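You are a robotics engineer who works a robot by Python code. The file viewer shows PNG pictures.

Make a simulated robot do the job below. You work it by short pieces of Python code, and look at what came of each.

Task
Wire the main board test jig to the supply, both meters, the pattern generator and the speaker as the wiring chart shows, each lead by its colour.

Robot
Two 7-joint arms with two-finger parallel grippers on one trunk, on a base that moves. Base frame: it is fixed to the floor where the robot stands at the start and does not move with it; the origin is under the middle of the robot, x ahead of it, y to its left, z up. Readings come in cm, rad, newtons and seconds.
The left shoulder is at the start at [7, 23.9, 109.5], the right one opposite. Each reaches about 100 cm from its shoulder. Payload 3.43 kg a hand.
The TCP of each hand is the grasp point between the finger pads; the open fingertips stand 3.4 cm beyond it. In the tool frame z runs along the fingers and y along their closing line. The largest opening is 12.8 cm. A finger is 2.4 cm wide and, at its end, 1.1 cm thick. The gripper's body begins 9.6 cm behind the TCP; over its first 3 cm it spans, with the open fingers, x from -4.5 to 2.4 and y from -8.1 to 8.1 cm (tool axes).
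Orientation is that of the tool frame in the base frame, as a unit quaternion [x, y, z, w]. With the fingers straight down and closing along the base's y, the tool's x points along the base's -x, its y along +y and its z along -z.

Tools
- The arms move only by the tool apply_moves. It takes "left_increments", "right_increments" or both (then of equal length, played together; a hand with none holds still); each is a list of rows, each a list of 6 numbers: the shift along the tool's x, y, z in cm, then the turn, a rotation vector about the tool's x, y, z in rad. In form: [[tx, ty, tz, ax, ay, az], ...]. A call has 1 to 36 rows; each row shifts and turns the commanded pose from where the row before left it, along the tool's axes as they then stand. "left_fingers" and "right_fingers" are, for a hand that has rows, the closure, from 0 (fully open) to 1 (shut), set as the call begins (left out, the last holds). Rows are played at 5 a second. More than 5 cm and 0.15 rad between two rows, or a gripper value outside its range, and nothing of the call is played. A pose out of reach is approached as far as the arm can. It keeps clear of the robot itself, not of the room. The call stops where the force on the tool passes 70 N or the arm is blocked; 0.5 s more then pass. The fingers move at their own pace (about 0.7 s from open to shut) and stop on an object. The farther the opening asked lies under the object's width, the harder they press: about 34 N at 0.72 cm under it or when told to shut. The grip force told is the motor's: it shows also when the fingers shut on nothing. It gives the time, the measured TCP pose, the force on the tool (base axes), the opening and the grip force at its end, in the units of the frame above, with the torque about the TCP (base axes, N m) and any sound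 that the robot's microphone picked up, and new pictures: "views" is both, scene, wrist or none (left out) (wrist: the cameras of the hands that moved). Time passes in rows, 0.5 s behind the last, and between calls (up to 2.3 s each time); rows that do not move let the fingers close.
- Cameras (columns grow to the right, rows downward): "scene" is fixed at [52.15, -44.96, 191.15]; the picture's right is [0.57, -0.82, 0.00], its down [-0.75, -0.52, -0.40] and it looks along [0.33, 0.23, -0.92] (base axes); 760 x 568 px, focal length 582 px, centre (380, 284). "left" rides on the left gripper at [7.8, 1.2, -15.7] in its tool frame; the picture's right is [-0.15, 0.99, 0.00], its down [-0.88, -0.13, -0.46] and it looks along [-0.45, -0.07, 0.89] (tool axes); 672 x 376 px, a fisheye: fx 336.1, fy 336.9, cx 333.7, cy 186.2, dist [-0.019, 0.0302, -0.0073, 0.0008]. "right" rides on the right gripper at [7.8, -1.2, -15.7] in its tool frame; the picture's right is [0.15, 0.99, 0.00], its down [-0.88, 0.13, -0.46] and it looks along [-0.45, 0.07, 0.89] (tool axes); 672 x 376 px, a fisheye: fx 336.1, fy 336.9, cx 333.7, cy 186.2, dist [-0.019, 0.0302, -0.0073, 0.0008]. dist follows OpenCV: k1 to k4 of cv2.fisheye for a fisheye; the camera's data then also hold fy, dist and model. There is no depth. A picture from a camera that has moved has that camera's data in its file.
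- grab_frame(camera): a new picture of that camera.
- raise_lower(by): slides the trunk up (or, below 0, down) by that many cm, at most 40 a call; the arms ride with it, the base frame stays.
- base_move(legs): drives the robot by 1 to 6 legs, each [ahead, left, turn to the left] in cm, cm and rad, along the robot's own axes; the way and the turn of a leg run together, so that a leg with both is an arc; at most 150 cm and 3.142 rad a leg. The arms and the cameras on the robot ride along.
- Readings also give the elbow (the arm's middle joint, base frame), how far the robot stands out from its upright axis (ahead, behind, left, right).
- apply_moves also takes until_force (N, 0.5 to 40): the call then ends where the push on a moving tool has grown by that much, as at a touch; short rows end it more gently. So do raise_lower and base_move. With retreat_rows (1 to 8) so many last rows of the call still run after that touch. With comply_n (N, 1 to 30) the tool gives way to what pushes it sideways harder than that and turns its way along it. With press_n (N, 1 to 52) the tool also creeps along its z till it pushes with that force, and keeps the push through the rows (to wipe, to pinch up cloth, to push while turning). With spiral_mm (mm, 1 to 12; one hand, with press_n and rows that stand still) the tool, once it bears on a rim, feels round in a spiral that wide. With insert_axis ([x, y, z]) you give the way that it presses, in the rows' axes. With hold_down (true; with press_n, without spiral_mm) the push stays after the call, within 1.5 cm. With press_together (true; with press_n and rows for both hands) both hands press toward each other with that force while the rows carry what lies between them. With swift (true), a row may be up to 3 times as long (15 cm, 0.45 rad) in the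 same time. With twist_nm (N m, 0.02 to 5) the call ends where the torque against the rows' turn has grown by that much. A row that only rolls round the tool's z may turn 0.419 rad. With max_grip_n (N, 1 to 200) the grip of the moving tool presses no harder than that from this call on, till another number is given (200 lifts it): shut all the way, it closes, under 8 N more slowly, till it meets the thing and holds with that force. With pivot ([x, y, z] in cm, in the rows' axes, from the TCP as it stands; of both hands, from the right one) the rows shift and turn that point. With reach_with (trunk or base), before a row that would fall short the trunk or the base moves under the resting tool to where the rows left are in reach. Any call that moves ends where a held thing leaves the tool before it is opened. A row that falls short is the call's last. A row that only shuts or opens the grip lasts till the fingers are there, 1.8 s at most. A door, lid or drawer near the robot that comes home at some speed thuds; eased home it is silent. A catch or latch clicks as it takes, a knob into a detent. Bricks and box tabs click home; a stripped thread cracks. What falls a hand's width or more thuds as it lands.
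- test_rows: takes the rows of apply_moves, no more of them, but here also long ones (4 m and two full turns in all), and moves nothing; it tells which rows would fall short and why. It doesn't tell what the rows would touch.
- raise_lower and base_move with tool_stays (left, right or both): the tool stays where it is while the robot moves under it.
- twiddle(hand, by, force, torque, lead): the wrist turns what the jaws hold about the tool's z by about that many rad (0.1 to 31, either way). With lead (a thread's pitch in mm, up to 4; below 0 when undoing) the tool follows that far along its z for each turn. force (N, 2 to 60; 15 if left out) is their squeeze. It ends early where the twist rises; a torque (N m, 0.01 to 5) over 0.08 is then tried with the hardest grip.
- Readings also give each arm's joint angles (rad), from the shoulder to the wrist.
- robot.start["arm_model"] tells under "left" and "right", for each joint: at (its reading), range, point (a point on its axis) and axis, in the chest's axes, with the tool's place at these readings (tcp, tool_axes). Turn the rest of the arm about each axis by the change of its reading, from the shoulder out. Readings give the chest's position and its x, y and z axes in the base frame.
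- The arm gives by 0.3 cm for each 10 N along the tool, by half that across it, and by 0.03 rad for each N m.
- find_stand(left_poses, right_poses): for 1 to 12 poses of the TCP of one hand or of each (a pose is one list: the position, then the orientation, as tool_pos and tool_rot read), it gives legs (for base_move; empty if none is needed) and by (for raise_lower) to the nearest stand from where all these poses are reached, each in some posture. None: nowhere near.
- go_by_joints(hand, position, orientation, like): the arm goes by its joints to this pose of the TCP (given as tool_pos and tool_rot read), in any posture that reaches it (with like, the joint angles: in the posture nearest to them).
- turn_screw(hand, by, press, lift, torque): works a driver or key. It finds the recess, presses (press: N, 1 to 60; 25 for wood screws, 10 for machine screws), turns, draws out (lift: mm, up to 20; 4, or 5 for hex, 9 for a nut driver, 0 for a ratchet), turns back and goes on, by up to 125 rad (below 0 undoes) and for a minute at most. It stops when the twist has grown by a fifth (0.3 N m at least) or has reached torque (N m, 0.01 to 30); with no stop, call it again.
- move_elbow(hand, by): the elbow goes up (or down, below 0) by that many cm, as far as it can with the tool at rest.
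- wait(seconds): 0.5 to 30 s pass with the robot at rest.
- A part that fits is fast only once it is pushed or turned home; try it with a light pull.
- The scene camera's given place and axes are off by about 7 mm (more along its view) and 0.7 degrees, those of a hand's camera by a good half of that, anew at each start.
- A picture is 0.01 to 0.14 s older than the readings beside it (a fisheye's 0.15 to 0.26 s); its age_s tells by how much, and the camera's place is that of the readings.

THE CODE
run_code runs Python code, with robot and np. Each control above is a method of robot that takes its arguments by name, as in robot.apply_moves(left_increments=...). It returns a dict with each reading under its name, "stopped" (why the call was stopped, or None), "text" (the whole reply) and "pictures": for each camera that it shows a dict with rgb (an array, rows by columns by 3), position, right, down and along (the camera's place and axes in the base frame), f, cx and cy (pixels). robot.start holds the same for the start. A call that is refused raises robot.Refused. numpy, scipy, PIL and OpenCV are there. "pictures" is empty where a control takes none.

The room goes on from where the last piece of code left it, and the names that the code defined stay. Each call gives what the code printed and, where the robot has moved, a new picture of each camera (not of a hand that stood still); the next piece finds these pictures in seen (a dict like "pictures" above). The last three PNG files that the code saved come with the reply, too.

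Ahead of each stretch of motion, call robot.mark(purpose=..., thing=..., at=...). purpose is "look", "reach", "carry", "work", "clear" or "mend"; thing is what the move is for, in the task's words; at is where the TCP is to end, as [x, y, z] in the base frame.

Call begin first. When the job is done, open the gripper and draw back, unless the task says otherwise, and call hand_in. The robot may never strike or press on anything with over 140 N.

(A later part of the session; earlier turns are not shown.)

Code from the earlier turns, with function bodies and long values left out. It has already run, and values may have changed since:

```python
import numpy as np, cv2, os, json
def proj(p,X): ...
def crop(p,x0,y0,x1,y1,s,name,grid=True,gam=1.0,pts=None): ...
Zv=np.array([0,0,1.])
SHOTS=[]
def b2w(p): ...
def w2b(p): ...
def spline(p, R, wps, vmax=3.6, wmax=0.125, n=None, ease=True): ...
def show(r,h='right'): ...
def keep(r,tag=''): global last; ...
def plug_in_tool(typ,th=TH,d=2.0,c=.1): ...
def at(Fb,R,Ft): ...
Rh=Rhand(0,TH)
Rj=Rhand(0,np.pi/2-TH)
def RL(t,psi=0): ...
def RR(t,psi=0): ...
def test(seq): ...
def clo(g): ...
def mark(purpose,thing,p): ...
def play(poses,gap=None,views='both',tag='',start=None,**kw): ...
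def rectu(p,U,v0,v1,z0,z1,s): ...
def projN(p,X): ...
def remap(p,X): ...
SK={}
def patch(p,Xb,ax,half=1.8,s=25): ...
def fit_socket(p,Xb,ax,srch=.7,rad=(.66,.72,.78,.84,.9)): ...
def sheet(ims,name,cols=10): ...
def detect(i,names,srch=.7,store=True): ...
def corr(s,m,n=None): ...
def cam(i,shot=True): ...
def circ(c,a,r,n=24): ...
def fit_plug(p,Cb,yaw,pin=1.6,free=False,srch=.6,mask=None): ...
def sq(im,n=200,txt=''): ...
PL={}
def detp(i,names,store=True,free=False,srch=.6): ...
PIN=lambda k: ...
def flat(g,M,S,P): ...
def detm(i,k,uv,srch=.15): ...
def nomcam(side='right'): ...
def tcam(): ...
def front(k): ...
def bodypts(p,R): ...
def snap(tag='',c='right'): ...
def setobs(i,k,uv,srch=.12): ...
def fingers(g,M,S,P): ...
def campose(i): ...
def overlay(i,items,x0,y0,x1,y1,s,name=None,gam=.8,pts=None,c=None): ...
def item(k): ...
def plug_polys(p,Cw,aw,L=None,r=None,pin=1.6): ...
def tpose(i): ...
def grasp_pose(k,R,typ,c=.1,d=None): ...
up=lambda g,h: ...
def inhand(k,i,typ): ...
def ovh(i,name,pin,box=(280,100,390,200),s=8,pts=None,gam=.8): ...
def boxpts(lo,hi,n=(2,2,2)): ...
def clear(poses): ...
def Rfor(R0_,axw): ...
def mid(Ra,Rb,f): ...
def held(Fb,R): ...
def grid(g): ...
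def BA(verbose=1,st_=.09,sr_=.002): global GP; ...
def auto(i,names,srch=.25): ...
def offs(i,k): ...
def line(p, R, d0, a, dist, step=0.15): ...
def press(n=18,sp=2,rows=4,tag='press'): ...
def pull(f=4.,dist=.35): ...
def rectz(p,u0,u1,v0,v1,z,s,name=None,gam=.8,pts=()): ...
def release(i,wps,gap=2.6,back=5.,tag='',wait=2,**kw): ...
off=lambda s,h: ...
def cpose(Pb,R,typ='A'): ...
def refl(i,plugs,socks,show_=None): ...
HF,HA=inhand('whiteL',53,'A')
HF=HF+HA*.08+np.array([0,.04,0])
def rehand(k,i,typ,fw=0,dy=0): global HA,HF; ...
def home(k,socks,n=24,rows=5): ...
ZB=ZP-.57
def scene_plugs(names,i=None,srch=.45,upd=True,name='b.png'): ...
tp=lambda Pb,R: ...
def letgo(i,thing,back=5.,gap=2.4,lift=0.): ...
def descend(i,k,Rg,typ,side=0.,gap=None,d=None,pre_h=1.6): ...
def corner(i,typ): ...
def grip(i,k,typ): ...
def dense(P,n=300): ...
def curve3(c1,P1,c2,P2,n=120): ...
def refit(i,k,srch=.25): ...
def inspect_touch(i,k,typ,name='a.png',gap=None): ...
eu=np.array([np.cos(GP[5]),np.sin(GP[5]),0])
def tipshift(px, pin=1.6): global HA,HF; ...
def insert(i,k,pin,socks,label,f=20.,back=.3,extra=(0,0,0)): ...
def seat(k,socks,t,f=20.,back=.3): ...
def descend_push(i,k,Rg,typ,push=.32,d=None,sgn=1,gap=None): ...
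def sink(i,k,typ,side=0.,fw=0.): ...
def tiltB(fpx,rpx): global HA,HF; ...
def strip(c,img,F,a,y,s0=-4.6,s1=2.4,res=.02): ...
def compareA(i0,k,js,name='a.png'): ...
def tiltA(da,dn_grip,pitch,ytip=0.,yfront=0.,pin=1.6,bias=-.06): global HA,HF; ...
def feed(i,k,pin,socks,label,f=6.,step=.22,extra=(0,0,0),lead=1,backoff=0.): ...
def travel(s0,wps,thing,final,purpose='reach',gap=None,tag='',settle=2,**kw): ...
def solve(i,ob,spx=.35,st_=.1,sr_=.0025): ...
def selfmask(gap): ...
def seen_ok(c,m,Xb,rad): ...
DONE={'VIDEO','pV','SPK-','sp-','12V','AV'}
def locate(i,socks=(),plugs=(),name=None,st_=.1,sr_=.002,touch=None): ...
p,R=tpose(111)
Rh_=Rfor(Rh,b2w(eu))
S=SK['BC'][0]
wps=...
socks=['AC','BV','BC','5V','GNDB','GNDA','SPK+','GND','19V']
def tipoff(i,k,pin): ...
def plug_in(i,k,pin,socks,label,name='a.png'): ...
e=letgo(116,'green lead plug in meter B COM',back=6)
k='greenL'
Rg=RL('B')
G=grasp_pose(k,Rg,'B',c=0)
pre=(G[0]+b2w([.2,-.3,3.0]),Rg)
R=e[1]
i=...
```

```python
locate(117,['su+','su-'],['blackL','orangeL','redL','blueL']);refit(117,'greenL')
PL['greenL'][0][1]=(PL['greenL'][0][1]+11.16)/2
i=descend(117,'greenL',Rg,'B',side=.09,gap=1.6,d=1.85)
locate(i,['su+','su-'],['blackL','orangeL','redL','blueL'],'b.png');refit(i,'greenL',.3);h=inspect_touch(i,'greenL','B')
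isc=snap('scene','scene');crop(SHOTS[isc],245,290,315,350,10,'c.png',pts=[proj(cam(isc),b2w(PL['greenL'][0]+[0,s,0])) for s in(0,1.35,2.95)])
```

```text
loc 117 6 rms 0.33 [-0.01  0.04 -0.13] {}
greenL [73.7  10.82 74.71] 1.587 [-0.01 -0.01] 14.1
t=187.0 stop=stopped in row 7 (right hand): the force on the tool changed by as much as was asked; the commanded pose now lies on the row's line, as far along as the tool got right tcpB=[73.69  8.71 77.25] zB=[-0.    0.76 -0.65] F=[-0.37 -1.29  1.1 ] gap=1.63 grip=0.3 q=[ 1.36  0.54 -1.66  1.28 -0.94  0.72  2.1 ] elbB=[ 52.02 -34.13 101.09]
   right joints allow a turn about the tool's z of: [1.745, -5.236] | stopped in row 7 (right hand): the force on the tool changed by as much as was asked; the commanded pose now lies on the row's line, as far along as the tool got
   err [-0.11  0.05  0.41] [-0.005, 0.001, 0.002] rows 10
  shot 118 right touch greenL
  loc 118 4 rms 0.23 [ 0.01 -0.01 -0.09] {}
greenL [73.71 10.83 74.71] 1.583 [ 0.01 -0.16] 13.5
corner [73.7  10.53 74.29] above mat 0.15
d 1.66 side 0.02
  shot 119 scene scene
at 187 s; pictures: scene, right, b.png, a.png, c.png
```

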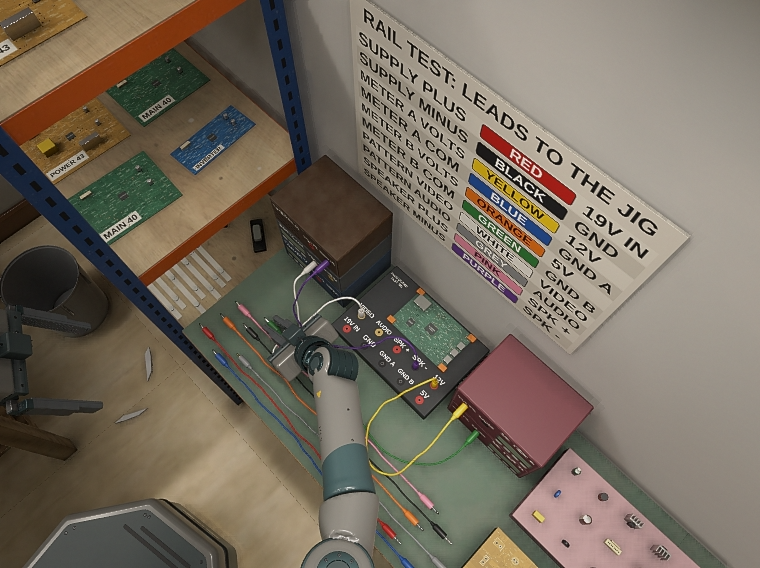

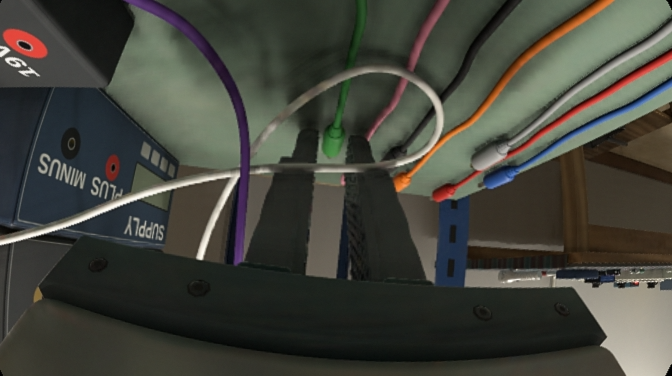

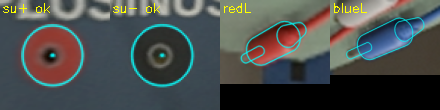

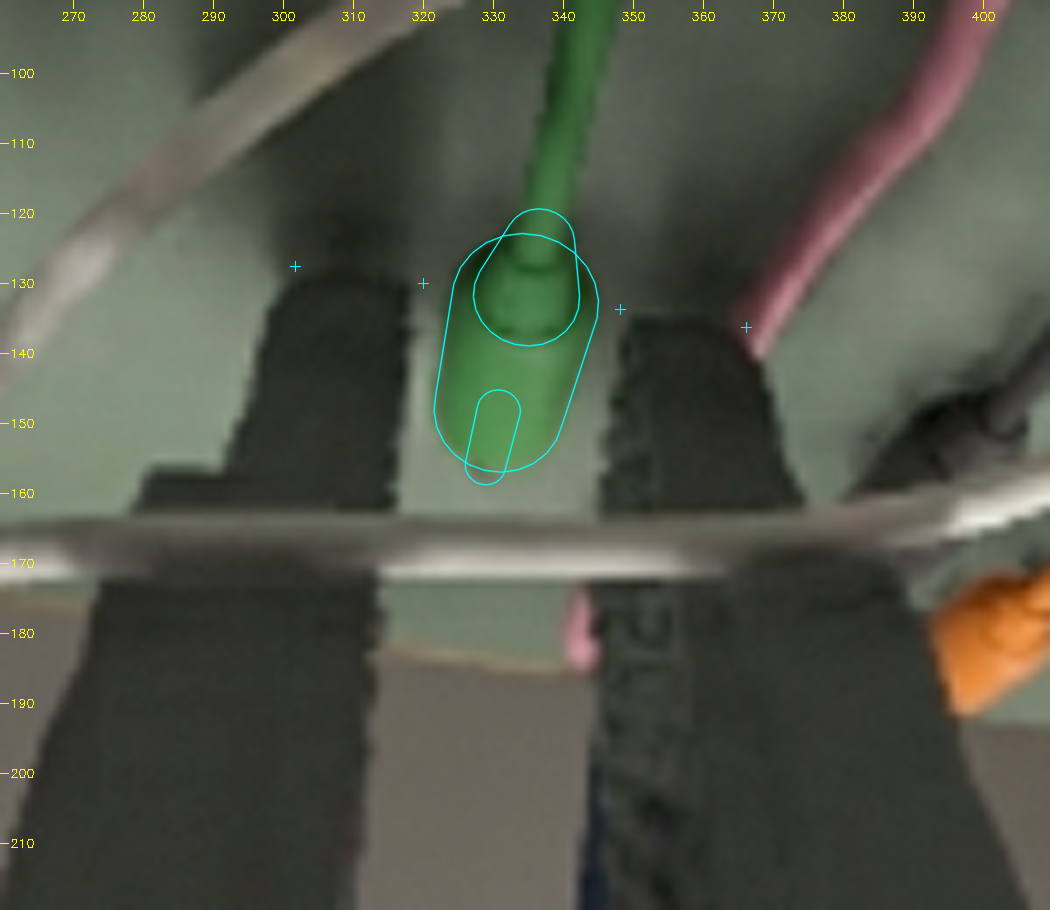

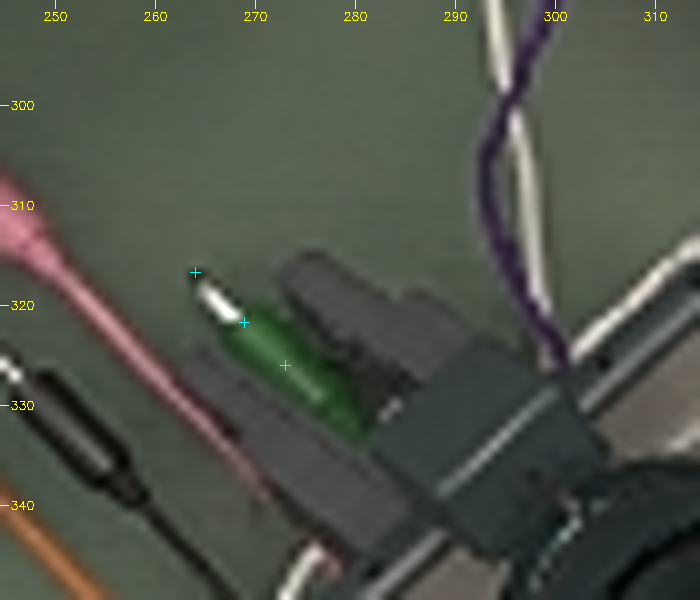

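```python
def sink(i,k,typ,side=0.,fw=0.,lift=.2):
    p,R=tpose(i);h=corner(i,typ)[2]-ZB;l=R[:,1]*np.sign(w2b(R[:,1])[0]);a=R[:,2]*[1,1,0];a/=np.linalg.norm(a)
    ps=[(p+l*side+a*fw-Zv*x,R) for x in np.arange(-lift,h+.5,.15)]
    r=play(ps,start=(p,R),until_force=4.,tag='touch '+k,views='none');return snap('touch '+k)
def grip(i,k,typ):
    p,R=tpose(i);r=play([(p,R)]*3,start=(p,R),gap=0,tag='grip '+k,views='none');j=snap('grip '+k);rehand(k,i,typ);return j
i=sink(118,'greenL','B',side=.2,fw=-.22)
locate(i,['su+','su-'],['blackL','orangeL','redL','blueL']);refit(i,'greenL',.2);h=inspect_touch(i,'greenL','B','c.png')
if h<.06:
    j=grip(i,'greenL','B');ovh(j,'a.png',1.6)
```

```text
corner [73.7  10.53 74.29] above mat 0.15
t=188.9 stop=stopped in row 6 (right hand): the force on the tool changed by as much as was asked; the commanded pose now lies on the row's line, as far along as the tool got right tcpB=[74.03  8.65 77.1 ] zB=[-0.    0.76 -0.65] F=[-0.05  1.31  1.  ] gap=1.63 grip=0.0 q=[ 1.36  0.53 -1.66  1.26 -0.94  0.72  2.08] elbB=[ 51.93 -33.74 100.95]
   right joints allow a turn about the tool's z of: [1.745, -5.236] | stopped in row 6 (right hand): the force on the tool changed by as much as was asked; the commanded pose now lies on the row's line, as far along as the tool got
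   err [0.12 0.17 0.25] [0.0, -0.001, -0.002] rows 6
  shot 120 right touch greenL
  loc 120 4 rms 0.21 [-0.01  0.12 -0.01] {}
greenL [73.8  10.8  74.71] 1.582 [ 0.09 -0.03] 13.4
corner [73.99 10.55 74.08] above mat -0.05
d 1.61 side -0.19
t=189.9 stop=None right tcpB=[74.03  8.62 77.12] zB=[ 0.    0.77 -0.64] F=[1.63 0.   1.8 ] gap=1.05 grip=33.7 q=[ 1.36  0.53 -1.66  1.27 -0.94  0.72  2.09] elbB=[ 51.63 -33.95 101.01]
   right joints allow a turn about the tool's z of: [1.745, -5.236]
   err [ 0.03 -0.1  -0.07] [0.002, -0.0, -0.003] rows 3
  shot 121 right grip greenL
HF [-0.32  0.    4.22] [-0.65  0.    0.76]
at 190 s; pictures: scene, right, c.png, a.png
```

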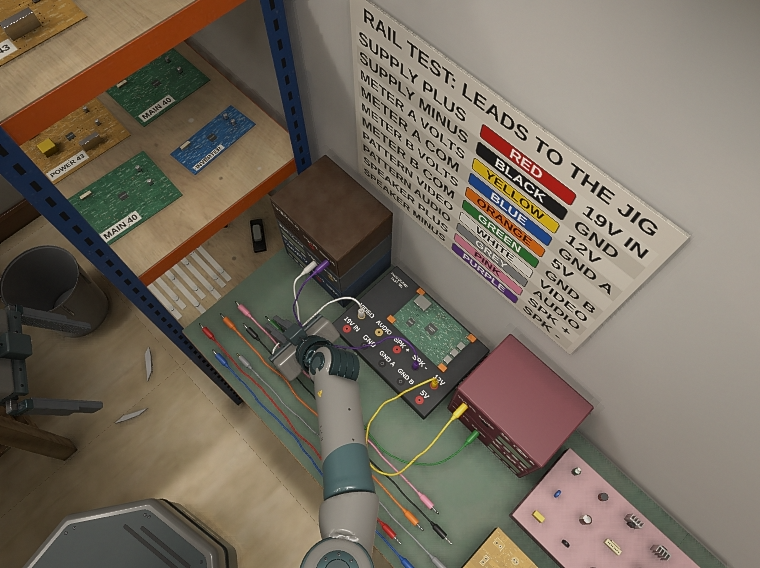

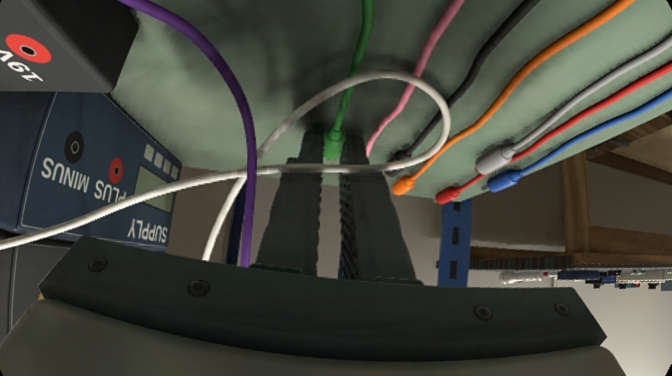

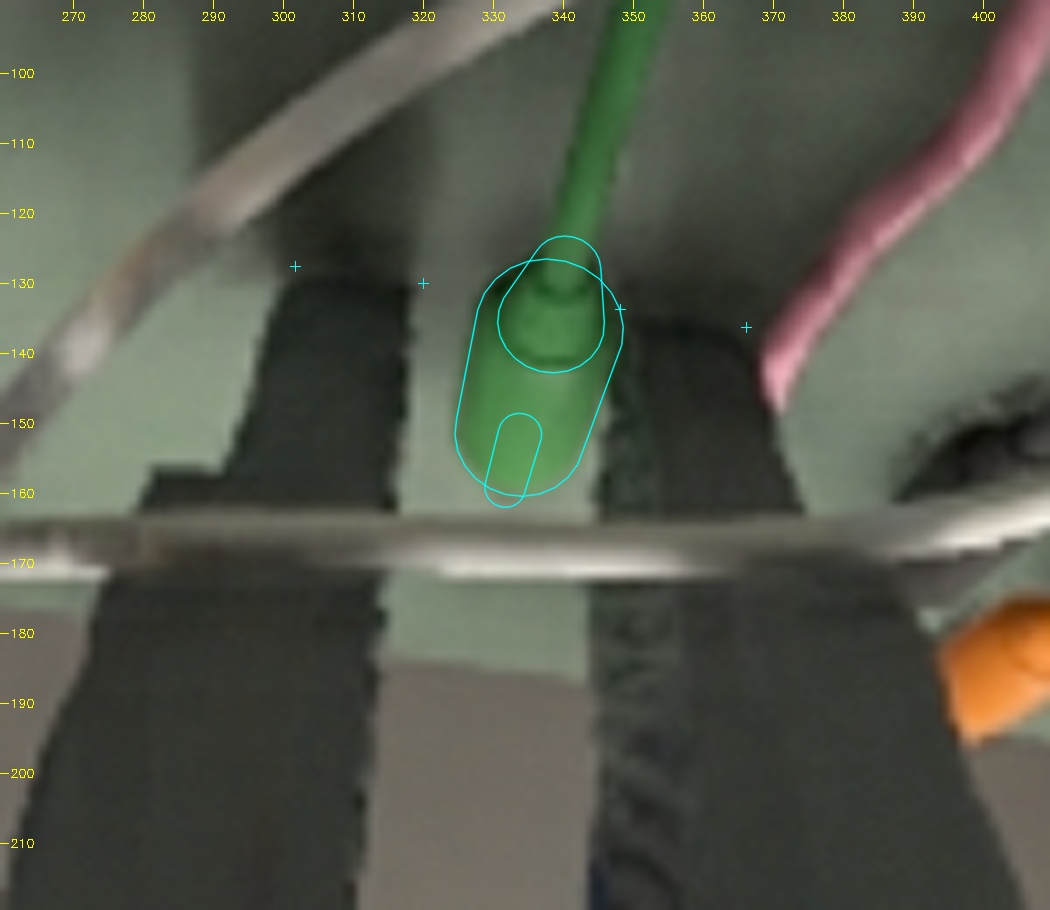

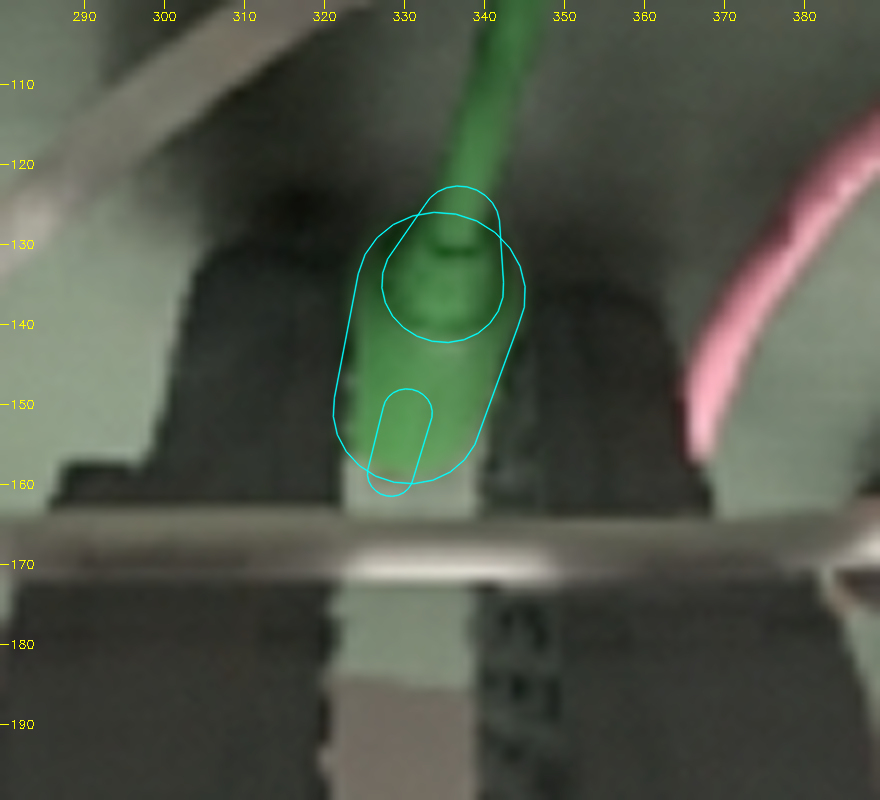

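```python
p,R=tpose(120);Rj_=Rfor(Rj,-Zv);S=SK['GNDB'][0]
wps=[(p+b2w([-1,0,3.5]),R),held([66,8,82],mid(R,Rj_,.25)),held([70,-8,85],mid(R,Rj_,.8)),held(S+[-2.5,2.3,3.6],Rj_),held(S+[0,0,2.2],Rj_)]
i=travel((p,R),wps,'green lead plug to jig GND B',held(S,Rj_)[0],'carry',tag='at GNDB')
socks=['AUDIO','SPK+','5V','GND','GNDA','19V','AC','BV','pA']
locate(i,socks,[],'b.png');offs(i,'GNDB')
ovh(i,'a.png',1.6,pts=[proj(cam(i),b2w(S))])
```

```text
clear {} 21
t=194.6 stop=None right tcpB=[ 80.97 -16.94  82.77] zB=[ 0.64 -0.   -0.77] F=[-0.28 -0.15 -0.9 ] gap=1.05 grip=33.7 q=[ 1.8   0.75 -2.15  1.73 -2.26  0.94  1.53] elbB=[ 48.44 -42.54 115.21]
   right joints allow a turn about the tool's z of: [2.443, -4.712]
   err [-0.24 -0.18  0.06] [-0.001, 0.004, -0.005] rows 23
  shot 122 right at GNDB
  loc 122 8 rms 0.1 [-0.08  0.05 -0.04] {}
front [ 83.3  -16.82  79.44] axis [-0.004, 0.0, -1.0] dist along 2.36 lateral need [ 0.4   0.06 -0.  ]
at 195 s; pictures: scene, right, b.png, a.png
```

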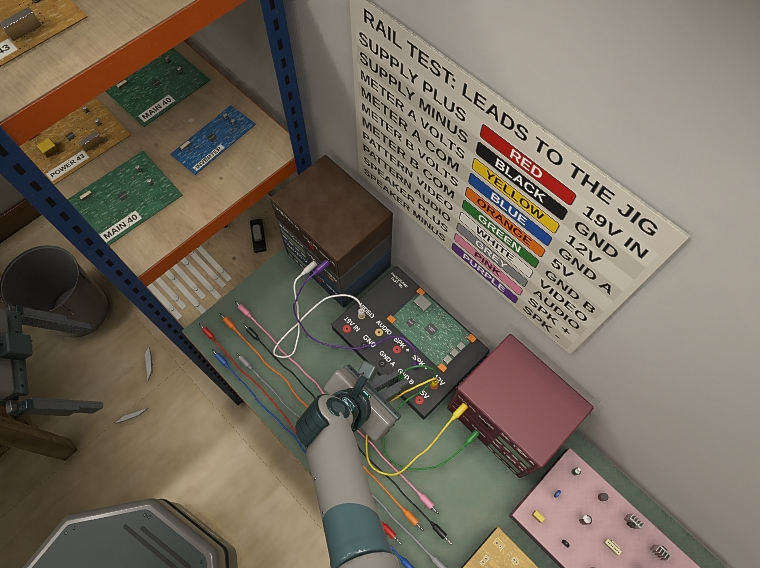

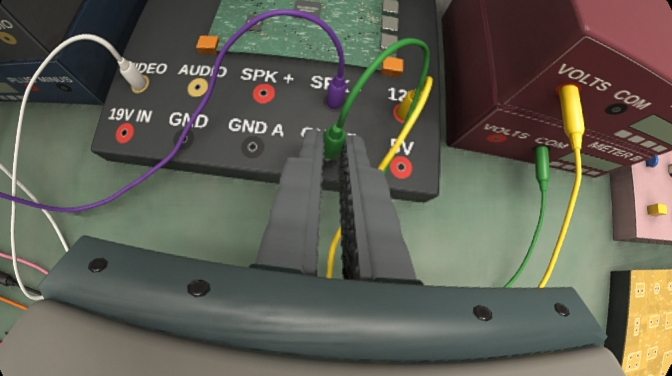

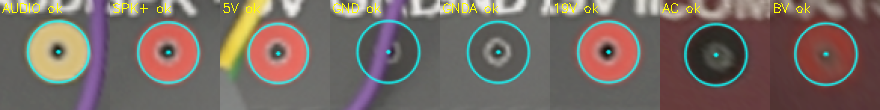

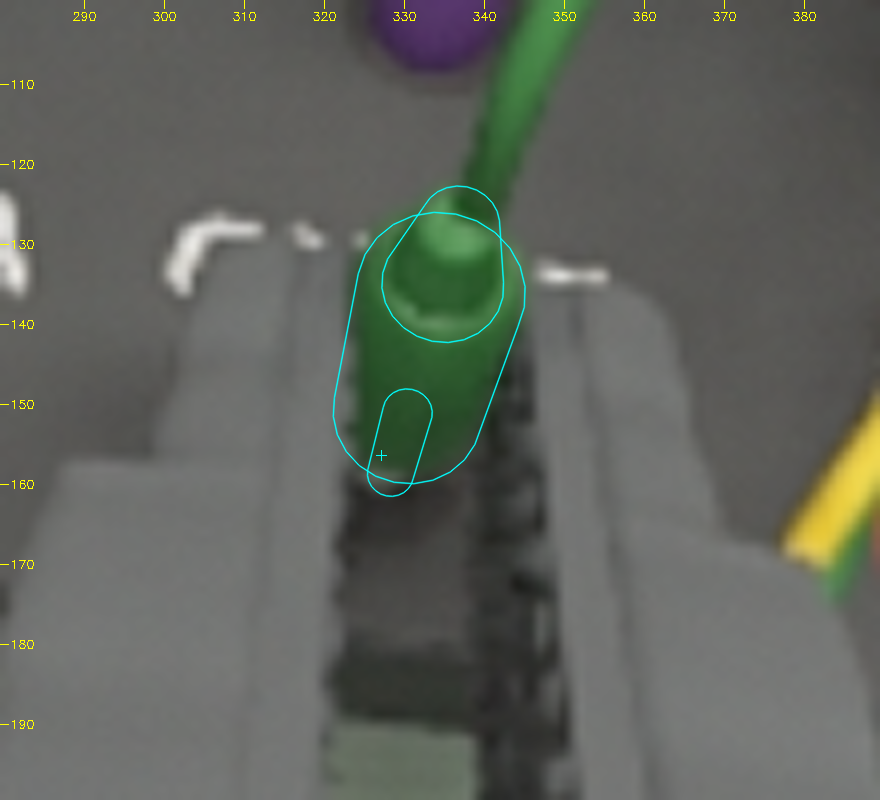

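```python
tiltB(-.3,-.8)
j=plug_in(122,'GNDB',1.6,socks,'push green lead plug into jig GND B')
```

```text
HF [-0.31  0.    4.23] [-0.65  0.    0.76]
tip gap 0.76 side [0.4  0.06 0.  ]
t=195.4 stop=None right tcpB=[ 81.3  -16.9   82.45] zB=[ 0.64 -0.01 -0.77] F=[ 0.06  0.22 -0.3 ] gap=1.05 grip=34.3 q=[ 1.79  0.74 -2.15  1.72 -2.26  0.94  1.53] elbB=[ 48.97 -42.46 114.97]
   right joints allow a turn about the tool's z of: [2.443, -4.712]
   err [ 0.17 -0.12 -0.07] [-0.002, 0.0, -0.006] rows 2
  shot 123 right aim GNDB
  loc 123 8 rms 0.15 [-0.02  0.02 -0.03] {}
tip gap 0.24 side [-0.05  0.08  0.  ]
tip gap 0.24 side [-0.01  0.05  0.  ]
t=196.9 stop=stopped in row 5 (right hand): the force on the tool changed by as much as was asked; the commanded pose now lies on the row's line, as far along as the tool got right tcpB=[ 81.22 -16.8   82.  ] zB=[ 0.64 -0.   -0.77] F=[-3.24 -0.61 -1.  ] gap=1.05 grip=34.6 q=[ 1.78  0.74 -2.14  1.71 -2.25  0.94  1.52] elbB=[ 48.82 -42.41 114.7 ]
   right joints allow a turn about the tool's z of: [2.443, -4.712] | stopped in row 5 (right hand): the force on the tool changed by as much as was asked; the commanded pose now lies on the row's line, as far along as the tool got
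   err [-0.04 -0.01  1.4 ] [-0.001, 0.01, -0.004] rows 9
  shot 124 right in GNDB
  loc 124 8 rms 0.18 [0.01 0.02 0.17] {}
front [ 83.68 -16.75  78.36] axis [-0.021, -0.001, -1.0] dist along 1.28 lateral need [ 0.03 -0.01 -0.  ]
t=200.8 stop=None right tcpB=[ 81.34 -16.77  80.54] zB=[ 0.65 -0.   -0.76] F=[-2.64  2.66 -2.1 ] gap=1.05 grip=34.1 q=[ 1.74  0.74 -2.12  1.71 -2.31  0.94  1.54] elbB=[ 48.94 -42.69 113.16]
   right joints allow a turn about the tool's z of: [2.443, -4.712] | a touch in row 14; it went on from row 17 | heard: snap
  shot 125 right home GNDB
  loc 125 6 rms 0.17 [ 0.06 -0.01 -0.06] {}
front [ 83.78 -16.76  77.14] axis [-0.008, 0.002, -1.0] dist along 0.06 lateral need [-0.09 -0.01  0.  ]
SEATED
at 201 s; pictures: scene, right, a.png
```

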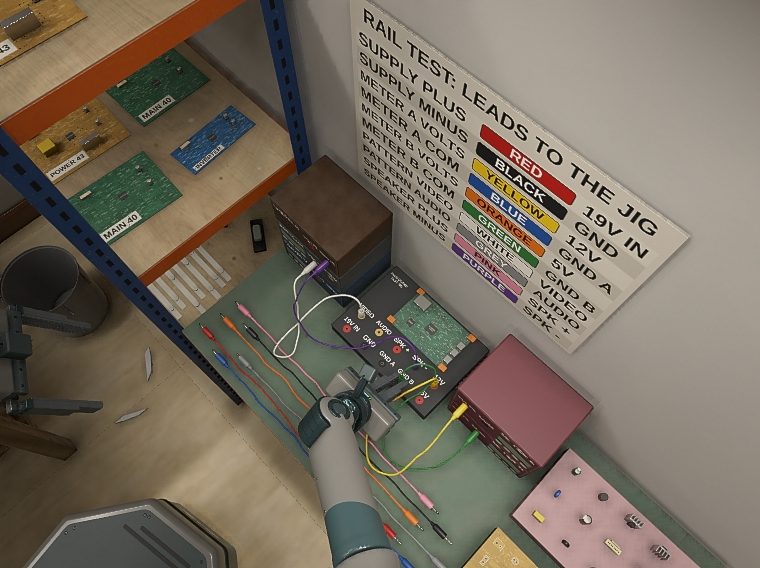

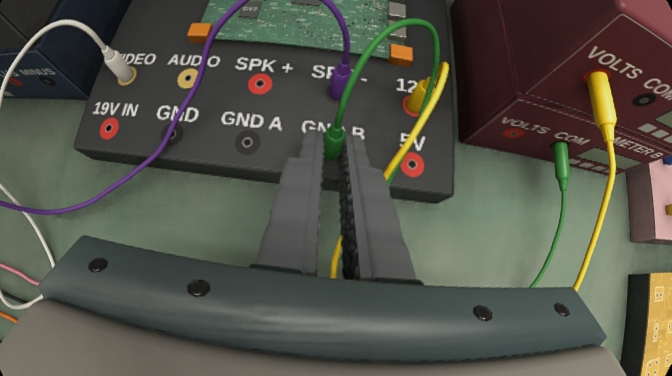

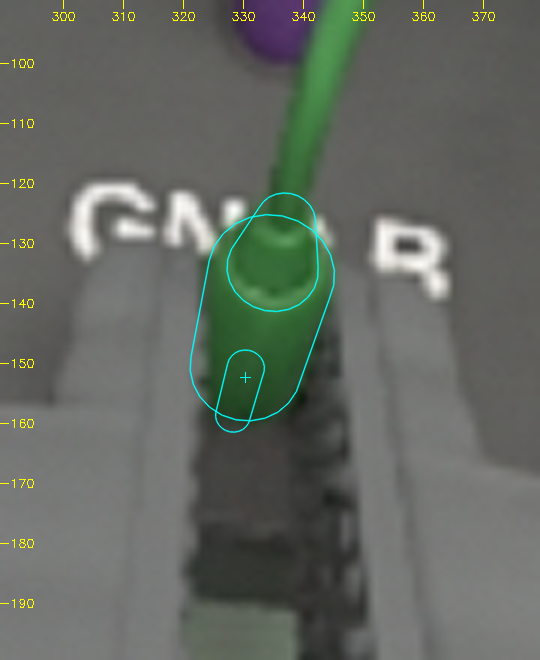

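```python
e=letgo(125,'green lead plug in jig GND B',back=7)
i=snap('off GNDB');isc=snap('scene','scene');scene_plugs(['pinkR','blackR','orangeR','redR','pinkL','blackL','orangeL'],name='c.png')
crop(SHOTS[isc],320,340,500,550,6,'a.png',gam=.8)
```

```text
t=202.6 stop=None right tcpB=[ 76.79 -16.89  85.87] zB=[ 0.65 -0.   -0.76] F=[ 1.14 -0.09  0.  ] gap=2.43 grip=0.1 q=[ 1.85  0.81 -2.11  1.9  -2.27  1.05  1.56] elbB=[ 47.04 -45.21 116.35]
   right joints allow a turn about the tool's z of: [2.443, -4.712]
   err [ 0.06 -0.14 -0.02] [-0.001, 0.004, 0.0] rows 5
  shot 126 right off GNDB
  shot 127 scene scene
pinkR [ 71.24 -35.86  74.71] -1.587 moved [-0.03 -0.01] 19.4
blackR [ 69.15 -41.01  74.69] -1.58 moved [-0.01 -0.03] 23.6
orangeR [ 67.14 -35.79  74.71] -1.567 moved [-0.01 -0.01] 21.8
redR [ 62.59 -34.4   74.71] -1.57 moved [-0.  0.] 24.0
pinkL [71.66 18.05 74.71] 1.594 moved [ 0.01 -0.02] 18.4
blackL [69.56 12.9  74.7 ] 1.576 moved [-0.03  0.02] 19.6
orangeL [67.55 18.05 74.7 ] 1.572 moved [-0.01 -0.05] 21.2
at 203 s; pictures: scene, right, c.png, a.png
```

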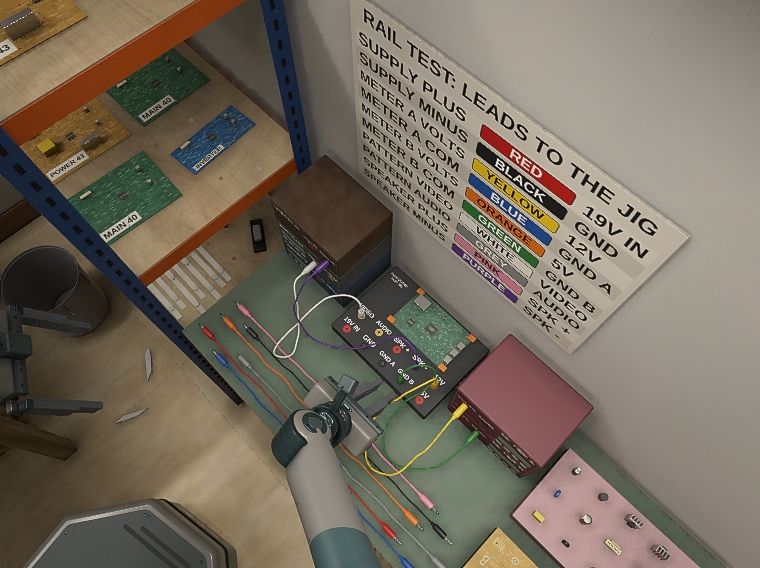

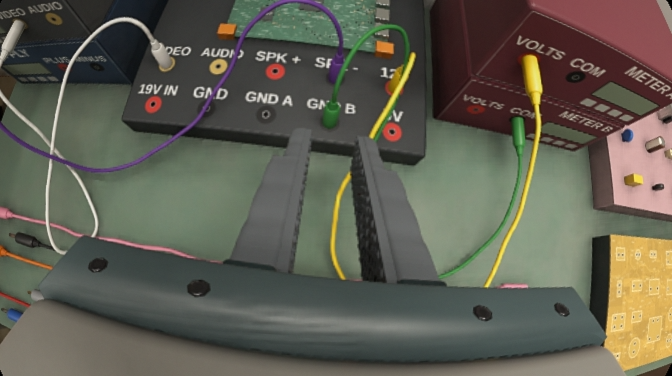

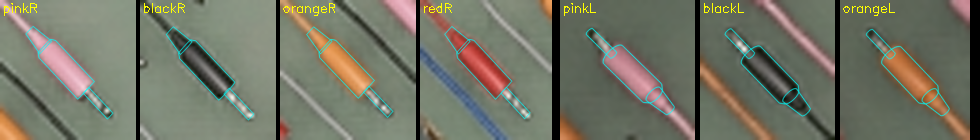

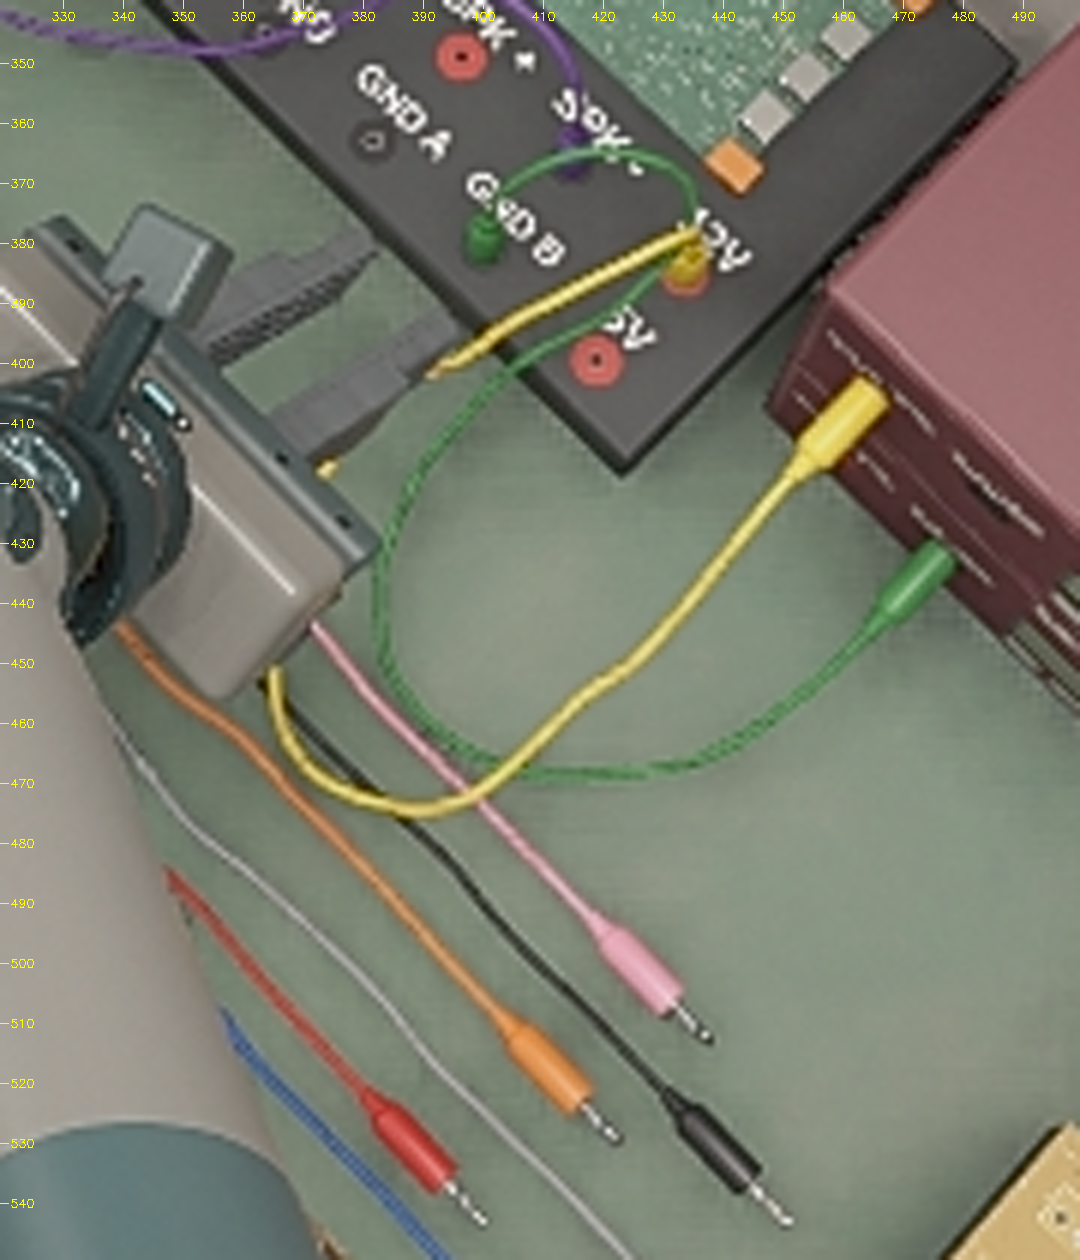

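```python
k='pinkR';Rg=RR('B');G=grasp_pose(k,Rg,'B',c=0);pre=(G[0]+b2w([.15,.4,2.8]),Rg);R=e[1]
i=travel(e,[tp([74,-21,88.5],mid(R,Rg,.35)),tp([71,-33,85],mid(R,Rg,.92)),pre],'pink lead, right plug',G[0],tag='pre pinkR',gap=1.6)
locate(i,['BV','AC','5V'],['pinkR','blackR','orangeR','redR','blueR'],'b.png');refit(i,k)
rectz(cam(i),65,76,-46,-28,ZB+.2,50,'a.png')
```

```text
clear {} 20
t=207.3 stop=None right tcpB=[ 71.59 -32.92  80.2 ] zB=[-0.   -0.77 -0.64] F=[ 0.06 -0.29  0.5 ] gap=1.67 grip=0.0 q=[ 1.76  0.56 -2.31  1.45 -1.77  1.71 -0.53] elbB=[ 51.63 -35.7  113.92]
   right joints allow a turn about the tool's z of: [3.665, -2.443]
   err [0.17 0.14 0.16] [0.001, 0.008, 0.004] rows 22
  shot 128 right pre pinkR
  loc 128 5 rms 0.32 [-0.04  0.15 -0.01] {}
pinkR [ 71.23 -35.9   74.71] -1.576 [-0.04 -0.05] 19.5
at 207 s; pictures: scene, right, b.png, a.png
```

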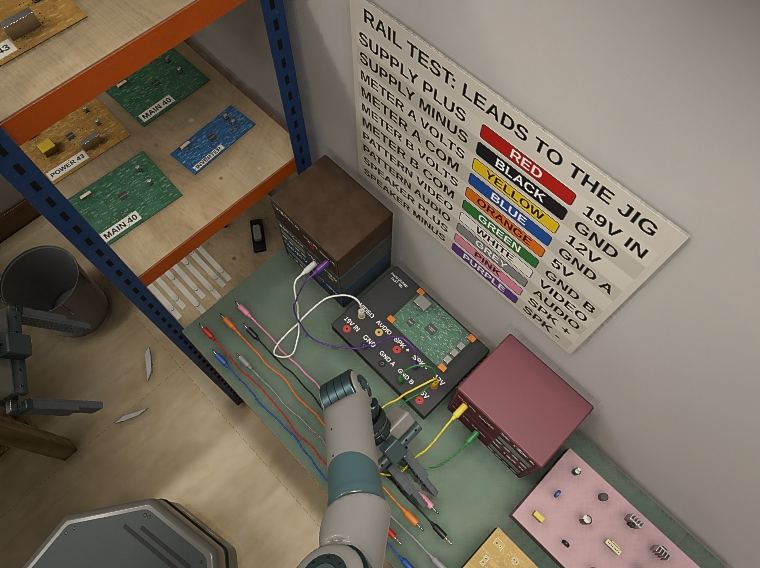

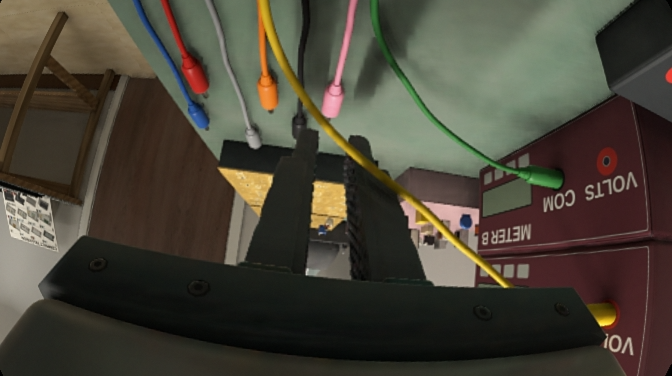

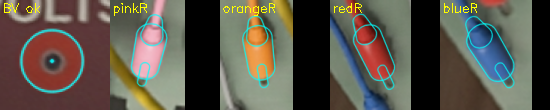

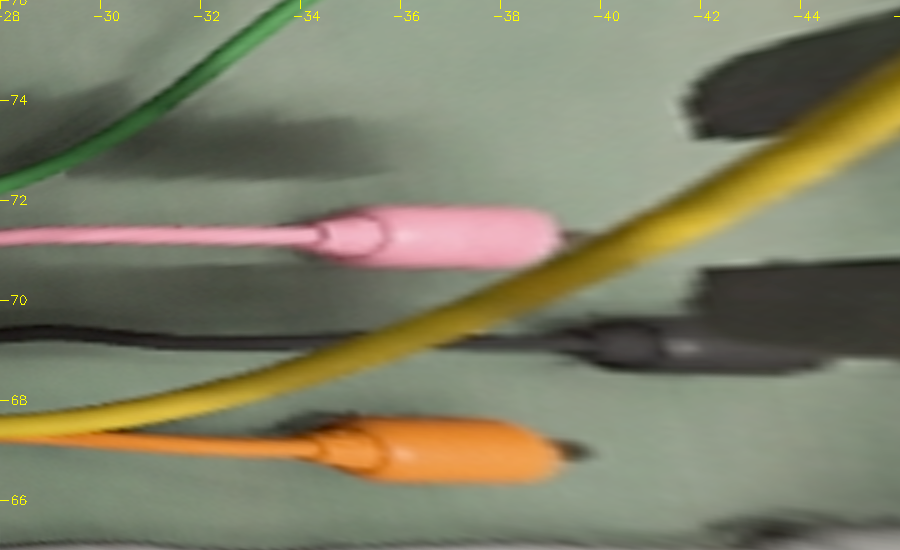

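```python
i=descend(128,'pinkR',Rg,'B',side=.12,d=1.9)
locate(i,['BV','AC'],['orangeR','redR','blueR']);refit(i,k,.2);h=inspect_touch(i,k,'B','c.png')
if h<.06:
    j=grip(i,k,'B');ovh(j,'a.png',1.6)
```

```text
t=210.3 stop=stopped in row 10 (right hand): the force on the tool changed by as much as was asked; the commanded pose now lies on the row's line, as far along as the tool got right tcpB=[ 71.31 -33.59  77.14] zB=[ 0.   -0.77 -0.64] F=[ 0.02 -2.24  1.4 ] gap=1.67 grip=0.3 q=[ 1.71  0.56 -2.32  1.44 -1.8   1.67 -0.5 ] elbB=[ 51.95 -35.8  112.23]
   right joints allow a turn about the tool's z of: [3.665, -2.443] | stopped in row 10 (right hand): the force on the tool changed by as much as was asked; the commanded pose now lies on the row's line, as far along as the tool got
   err [-0.05 -0.07  0.3 ] [0.0, -0.001, 0.0] rows 10
  shot 129 right touch pinkR
  loc 129 4 rms 0.22 [ 0.09 -0.07  0.1 ] {}
pinkR [ 71.2  -35.81  74.71] -1.573 [-0.03  0.09] 18.7
corner [ 71.27 -35.44  74.07] above mat -0.06
d 1.72 side 0.06
t=211.4 stop=None right tcpB=[ 71.35 -33.54  77.14] zB=[ 0.   -0.76 -0.64] F=[ 0.42 -0.63  1.1 ] gap=1.03 grip=34.5 q=[ 1.71  0.56 -2.32  1.44 -1.8   1.67 -0.5 ] elbB=[ 51.95 -35.8  112.23]
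   right joints allow a turn about the tool's z of: [3.665, -2.443]
   err [ 0.09  0.08 -0.04] [0.001, -0.0, 0.0] rows 3
  shot 130 right grip pinkR
HF [-0.39  0.    4.31] [-0.64  0.    0.76]
at 211 s; pictures: scene, right, c.png, a.png
```

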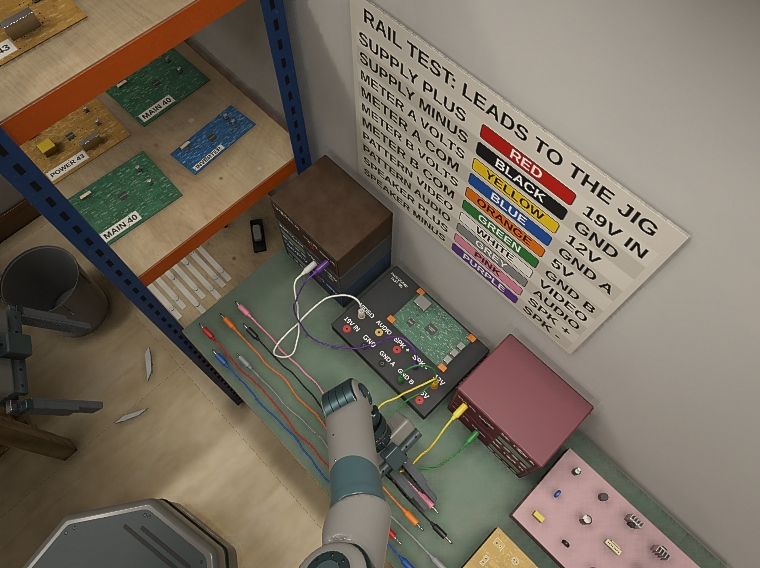

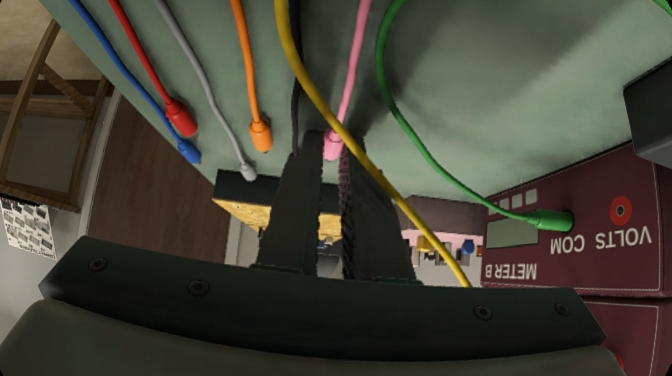

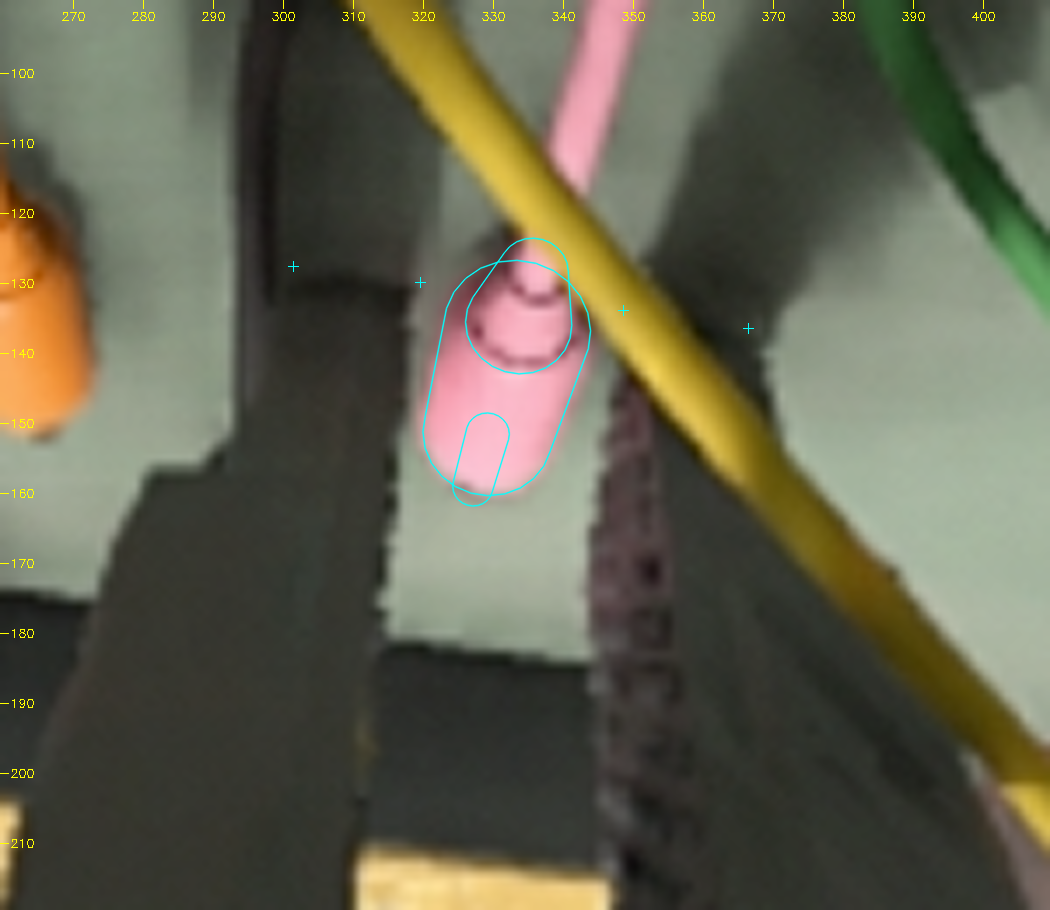

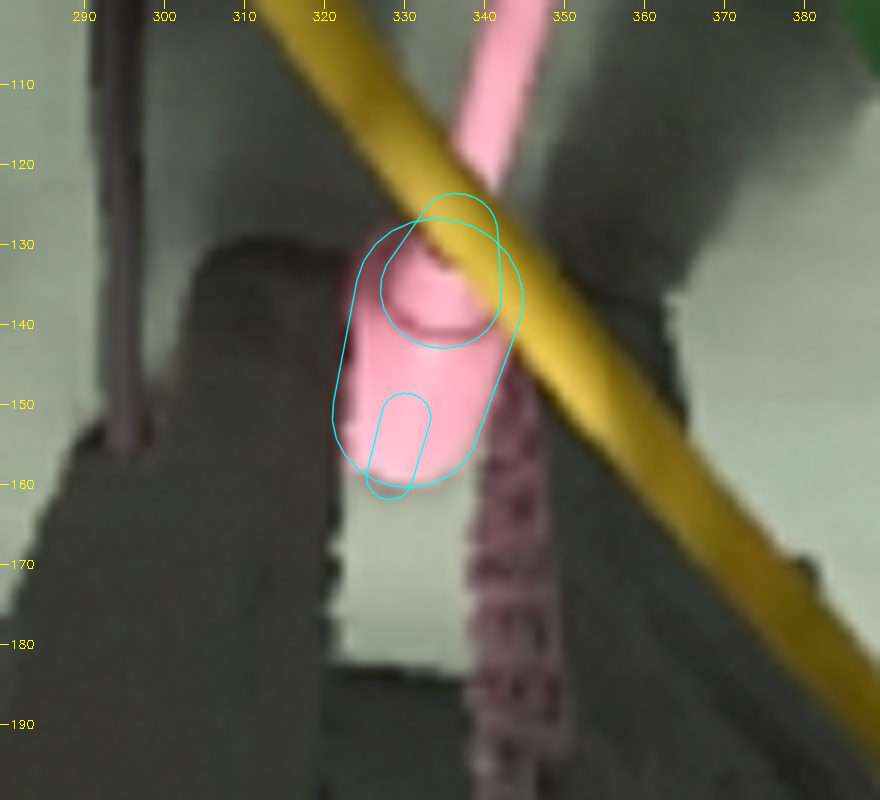

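```python
p,R=tpose(129);Rj_=Rfor(Rj,-Zv);S=SK['SPK+'][0]
wps=[(p+b2w([-1,0,3.5]),R),held([65,-31,82],mid(R,Rj_,.3)),held([68,-16,86],mid(R,Rj_,.8)),held(S+[-7,0,4.5],Rj_),held(S+[-2,0,2.9],Rj_),held(S+[0,0,2.25],Rj_)]
i=travel((p,R),wps,'pink lead plug to jig SPK +',held(S,Rj_)[0],'carry',tag='at SPK+')
socks=['AUDIO','5V','GND','19V','AC','BV','pA','su-']
locate(i,socks,[],'b.png');offs(i,'SPK+')
ovh(i,'a.png',1.6,pts=[proj(cam(i),b2w(S))])
```

```text
clear {} 22
t=216.8 stop=None right tcpB=[ 85.6  -11.63  82.55] zB=[ 0.64 -0.   -0.77] F=[-0.42 -1.   -0.3 ] gap=1.03 grip=34.0 q=[ 1.63  0.64 -1.89  1.52 -2.23  1.03  1.36] elbB=[ 51.19 -38.31 110.14]
   right joints allow a turn about the tool's z of: [2.443, -4.712]
   err [ 0.16 -0.03 -0.33] [-0.003, 0.0, -0.004] rows 24
  shot 131 right at SPK+
  loc 131 6 rms 0.18 [ 0.03 -0.01 -0.03] {}
front [ 88.13 -11.62  79.03] axis [0.002, -0.002, -1.0] dist along 1.95 lateral need [-0.2   0.02 -0.  ]
at 217 s; pictures: scene, right, b.png, a.png
```

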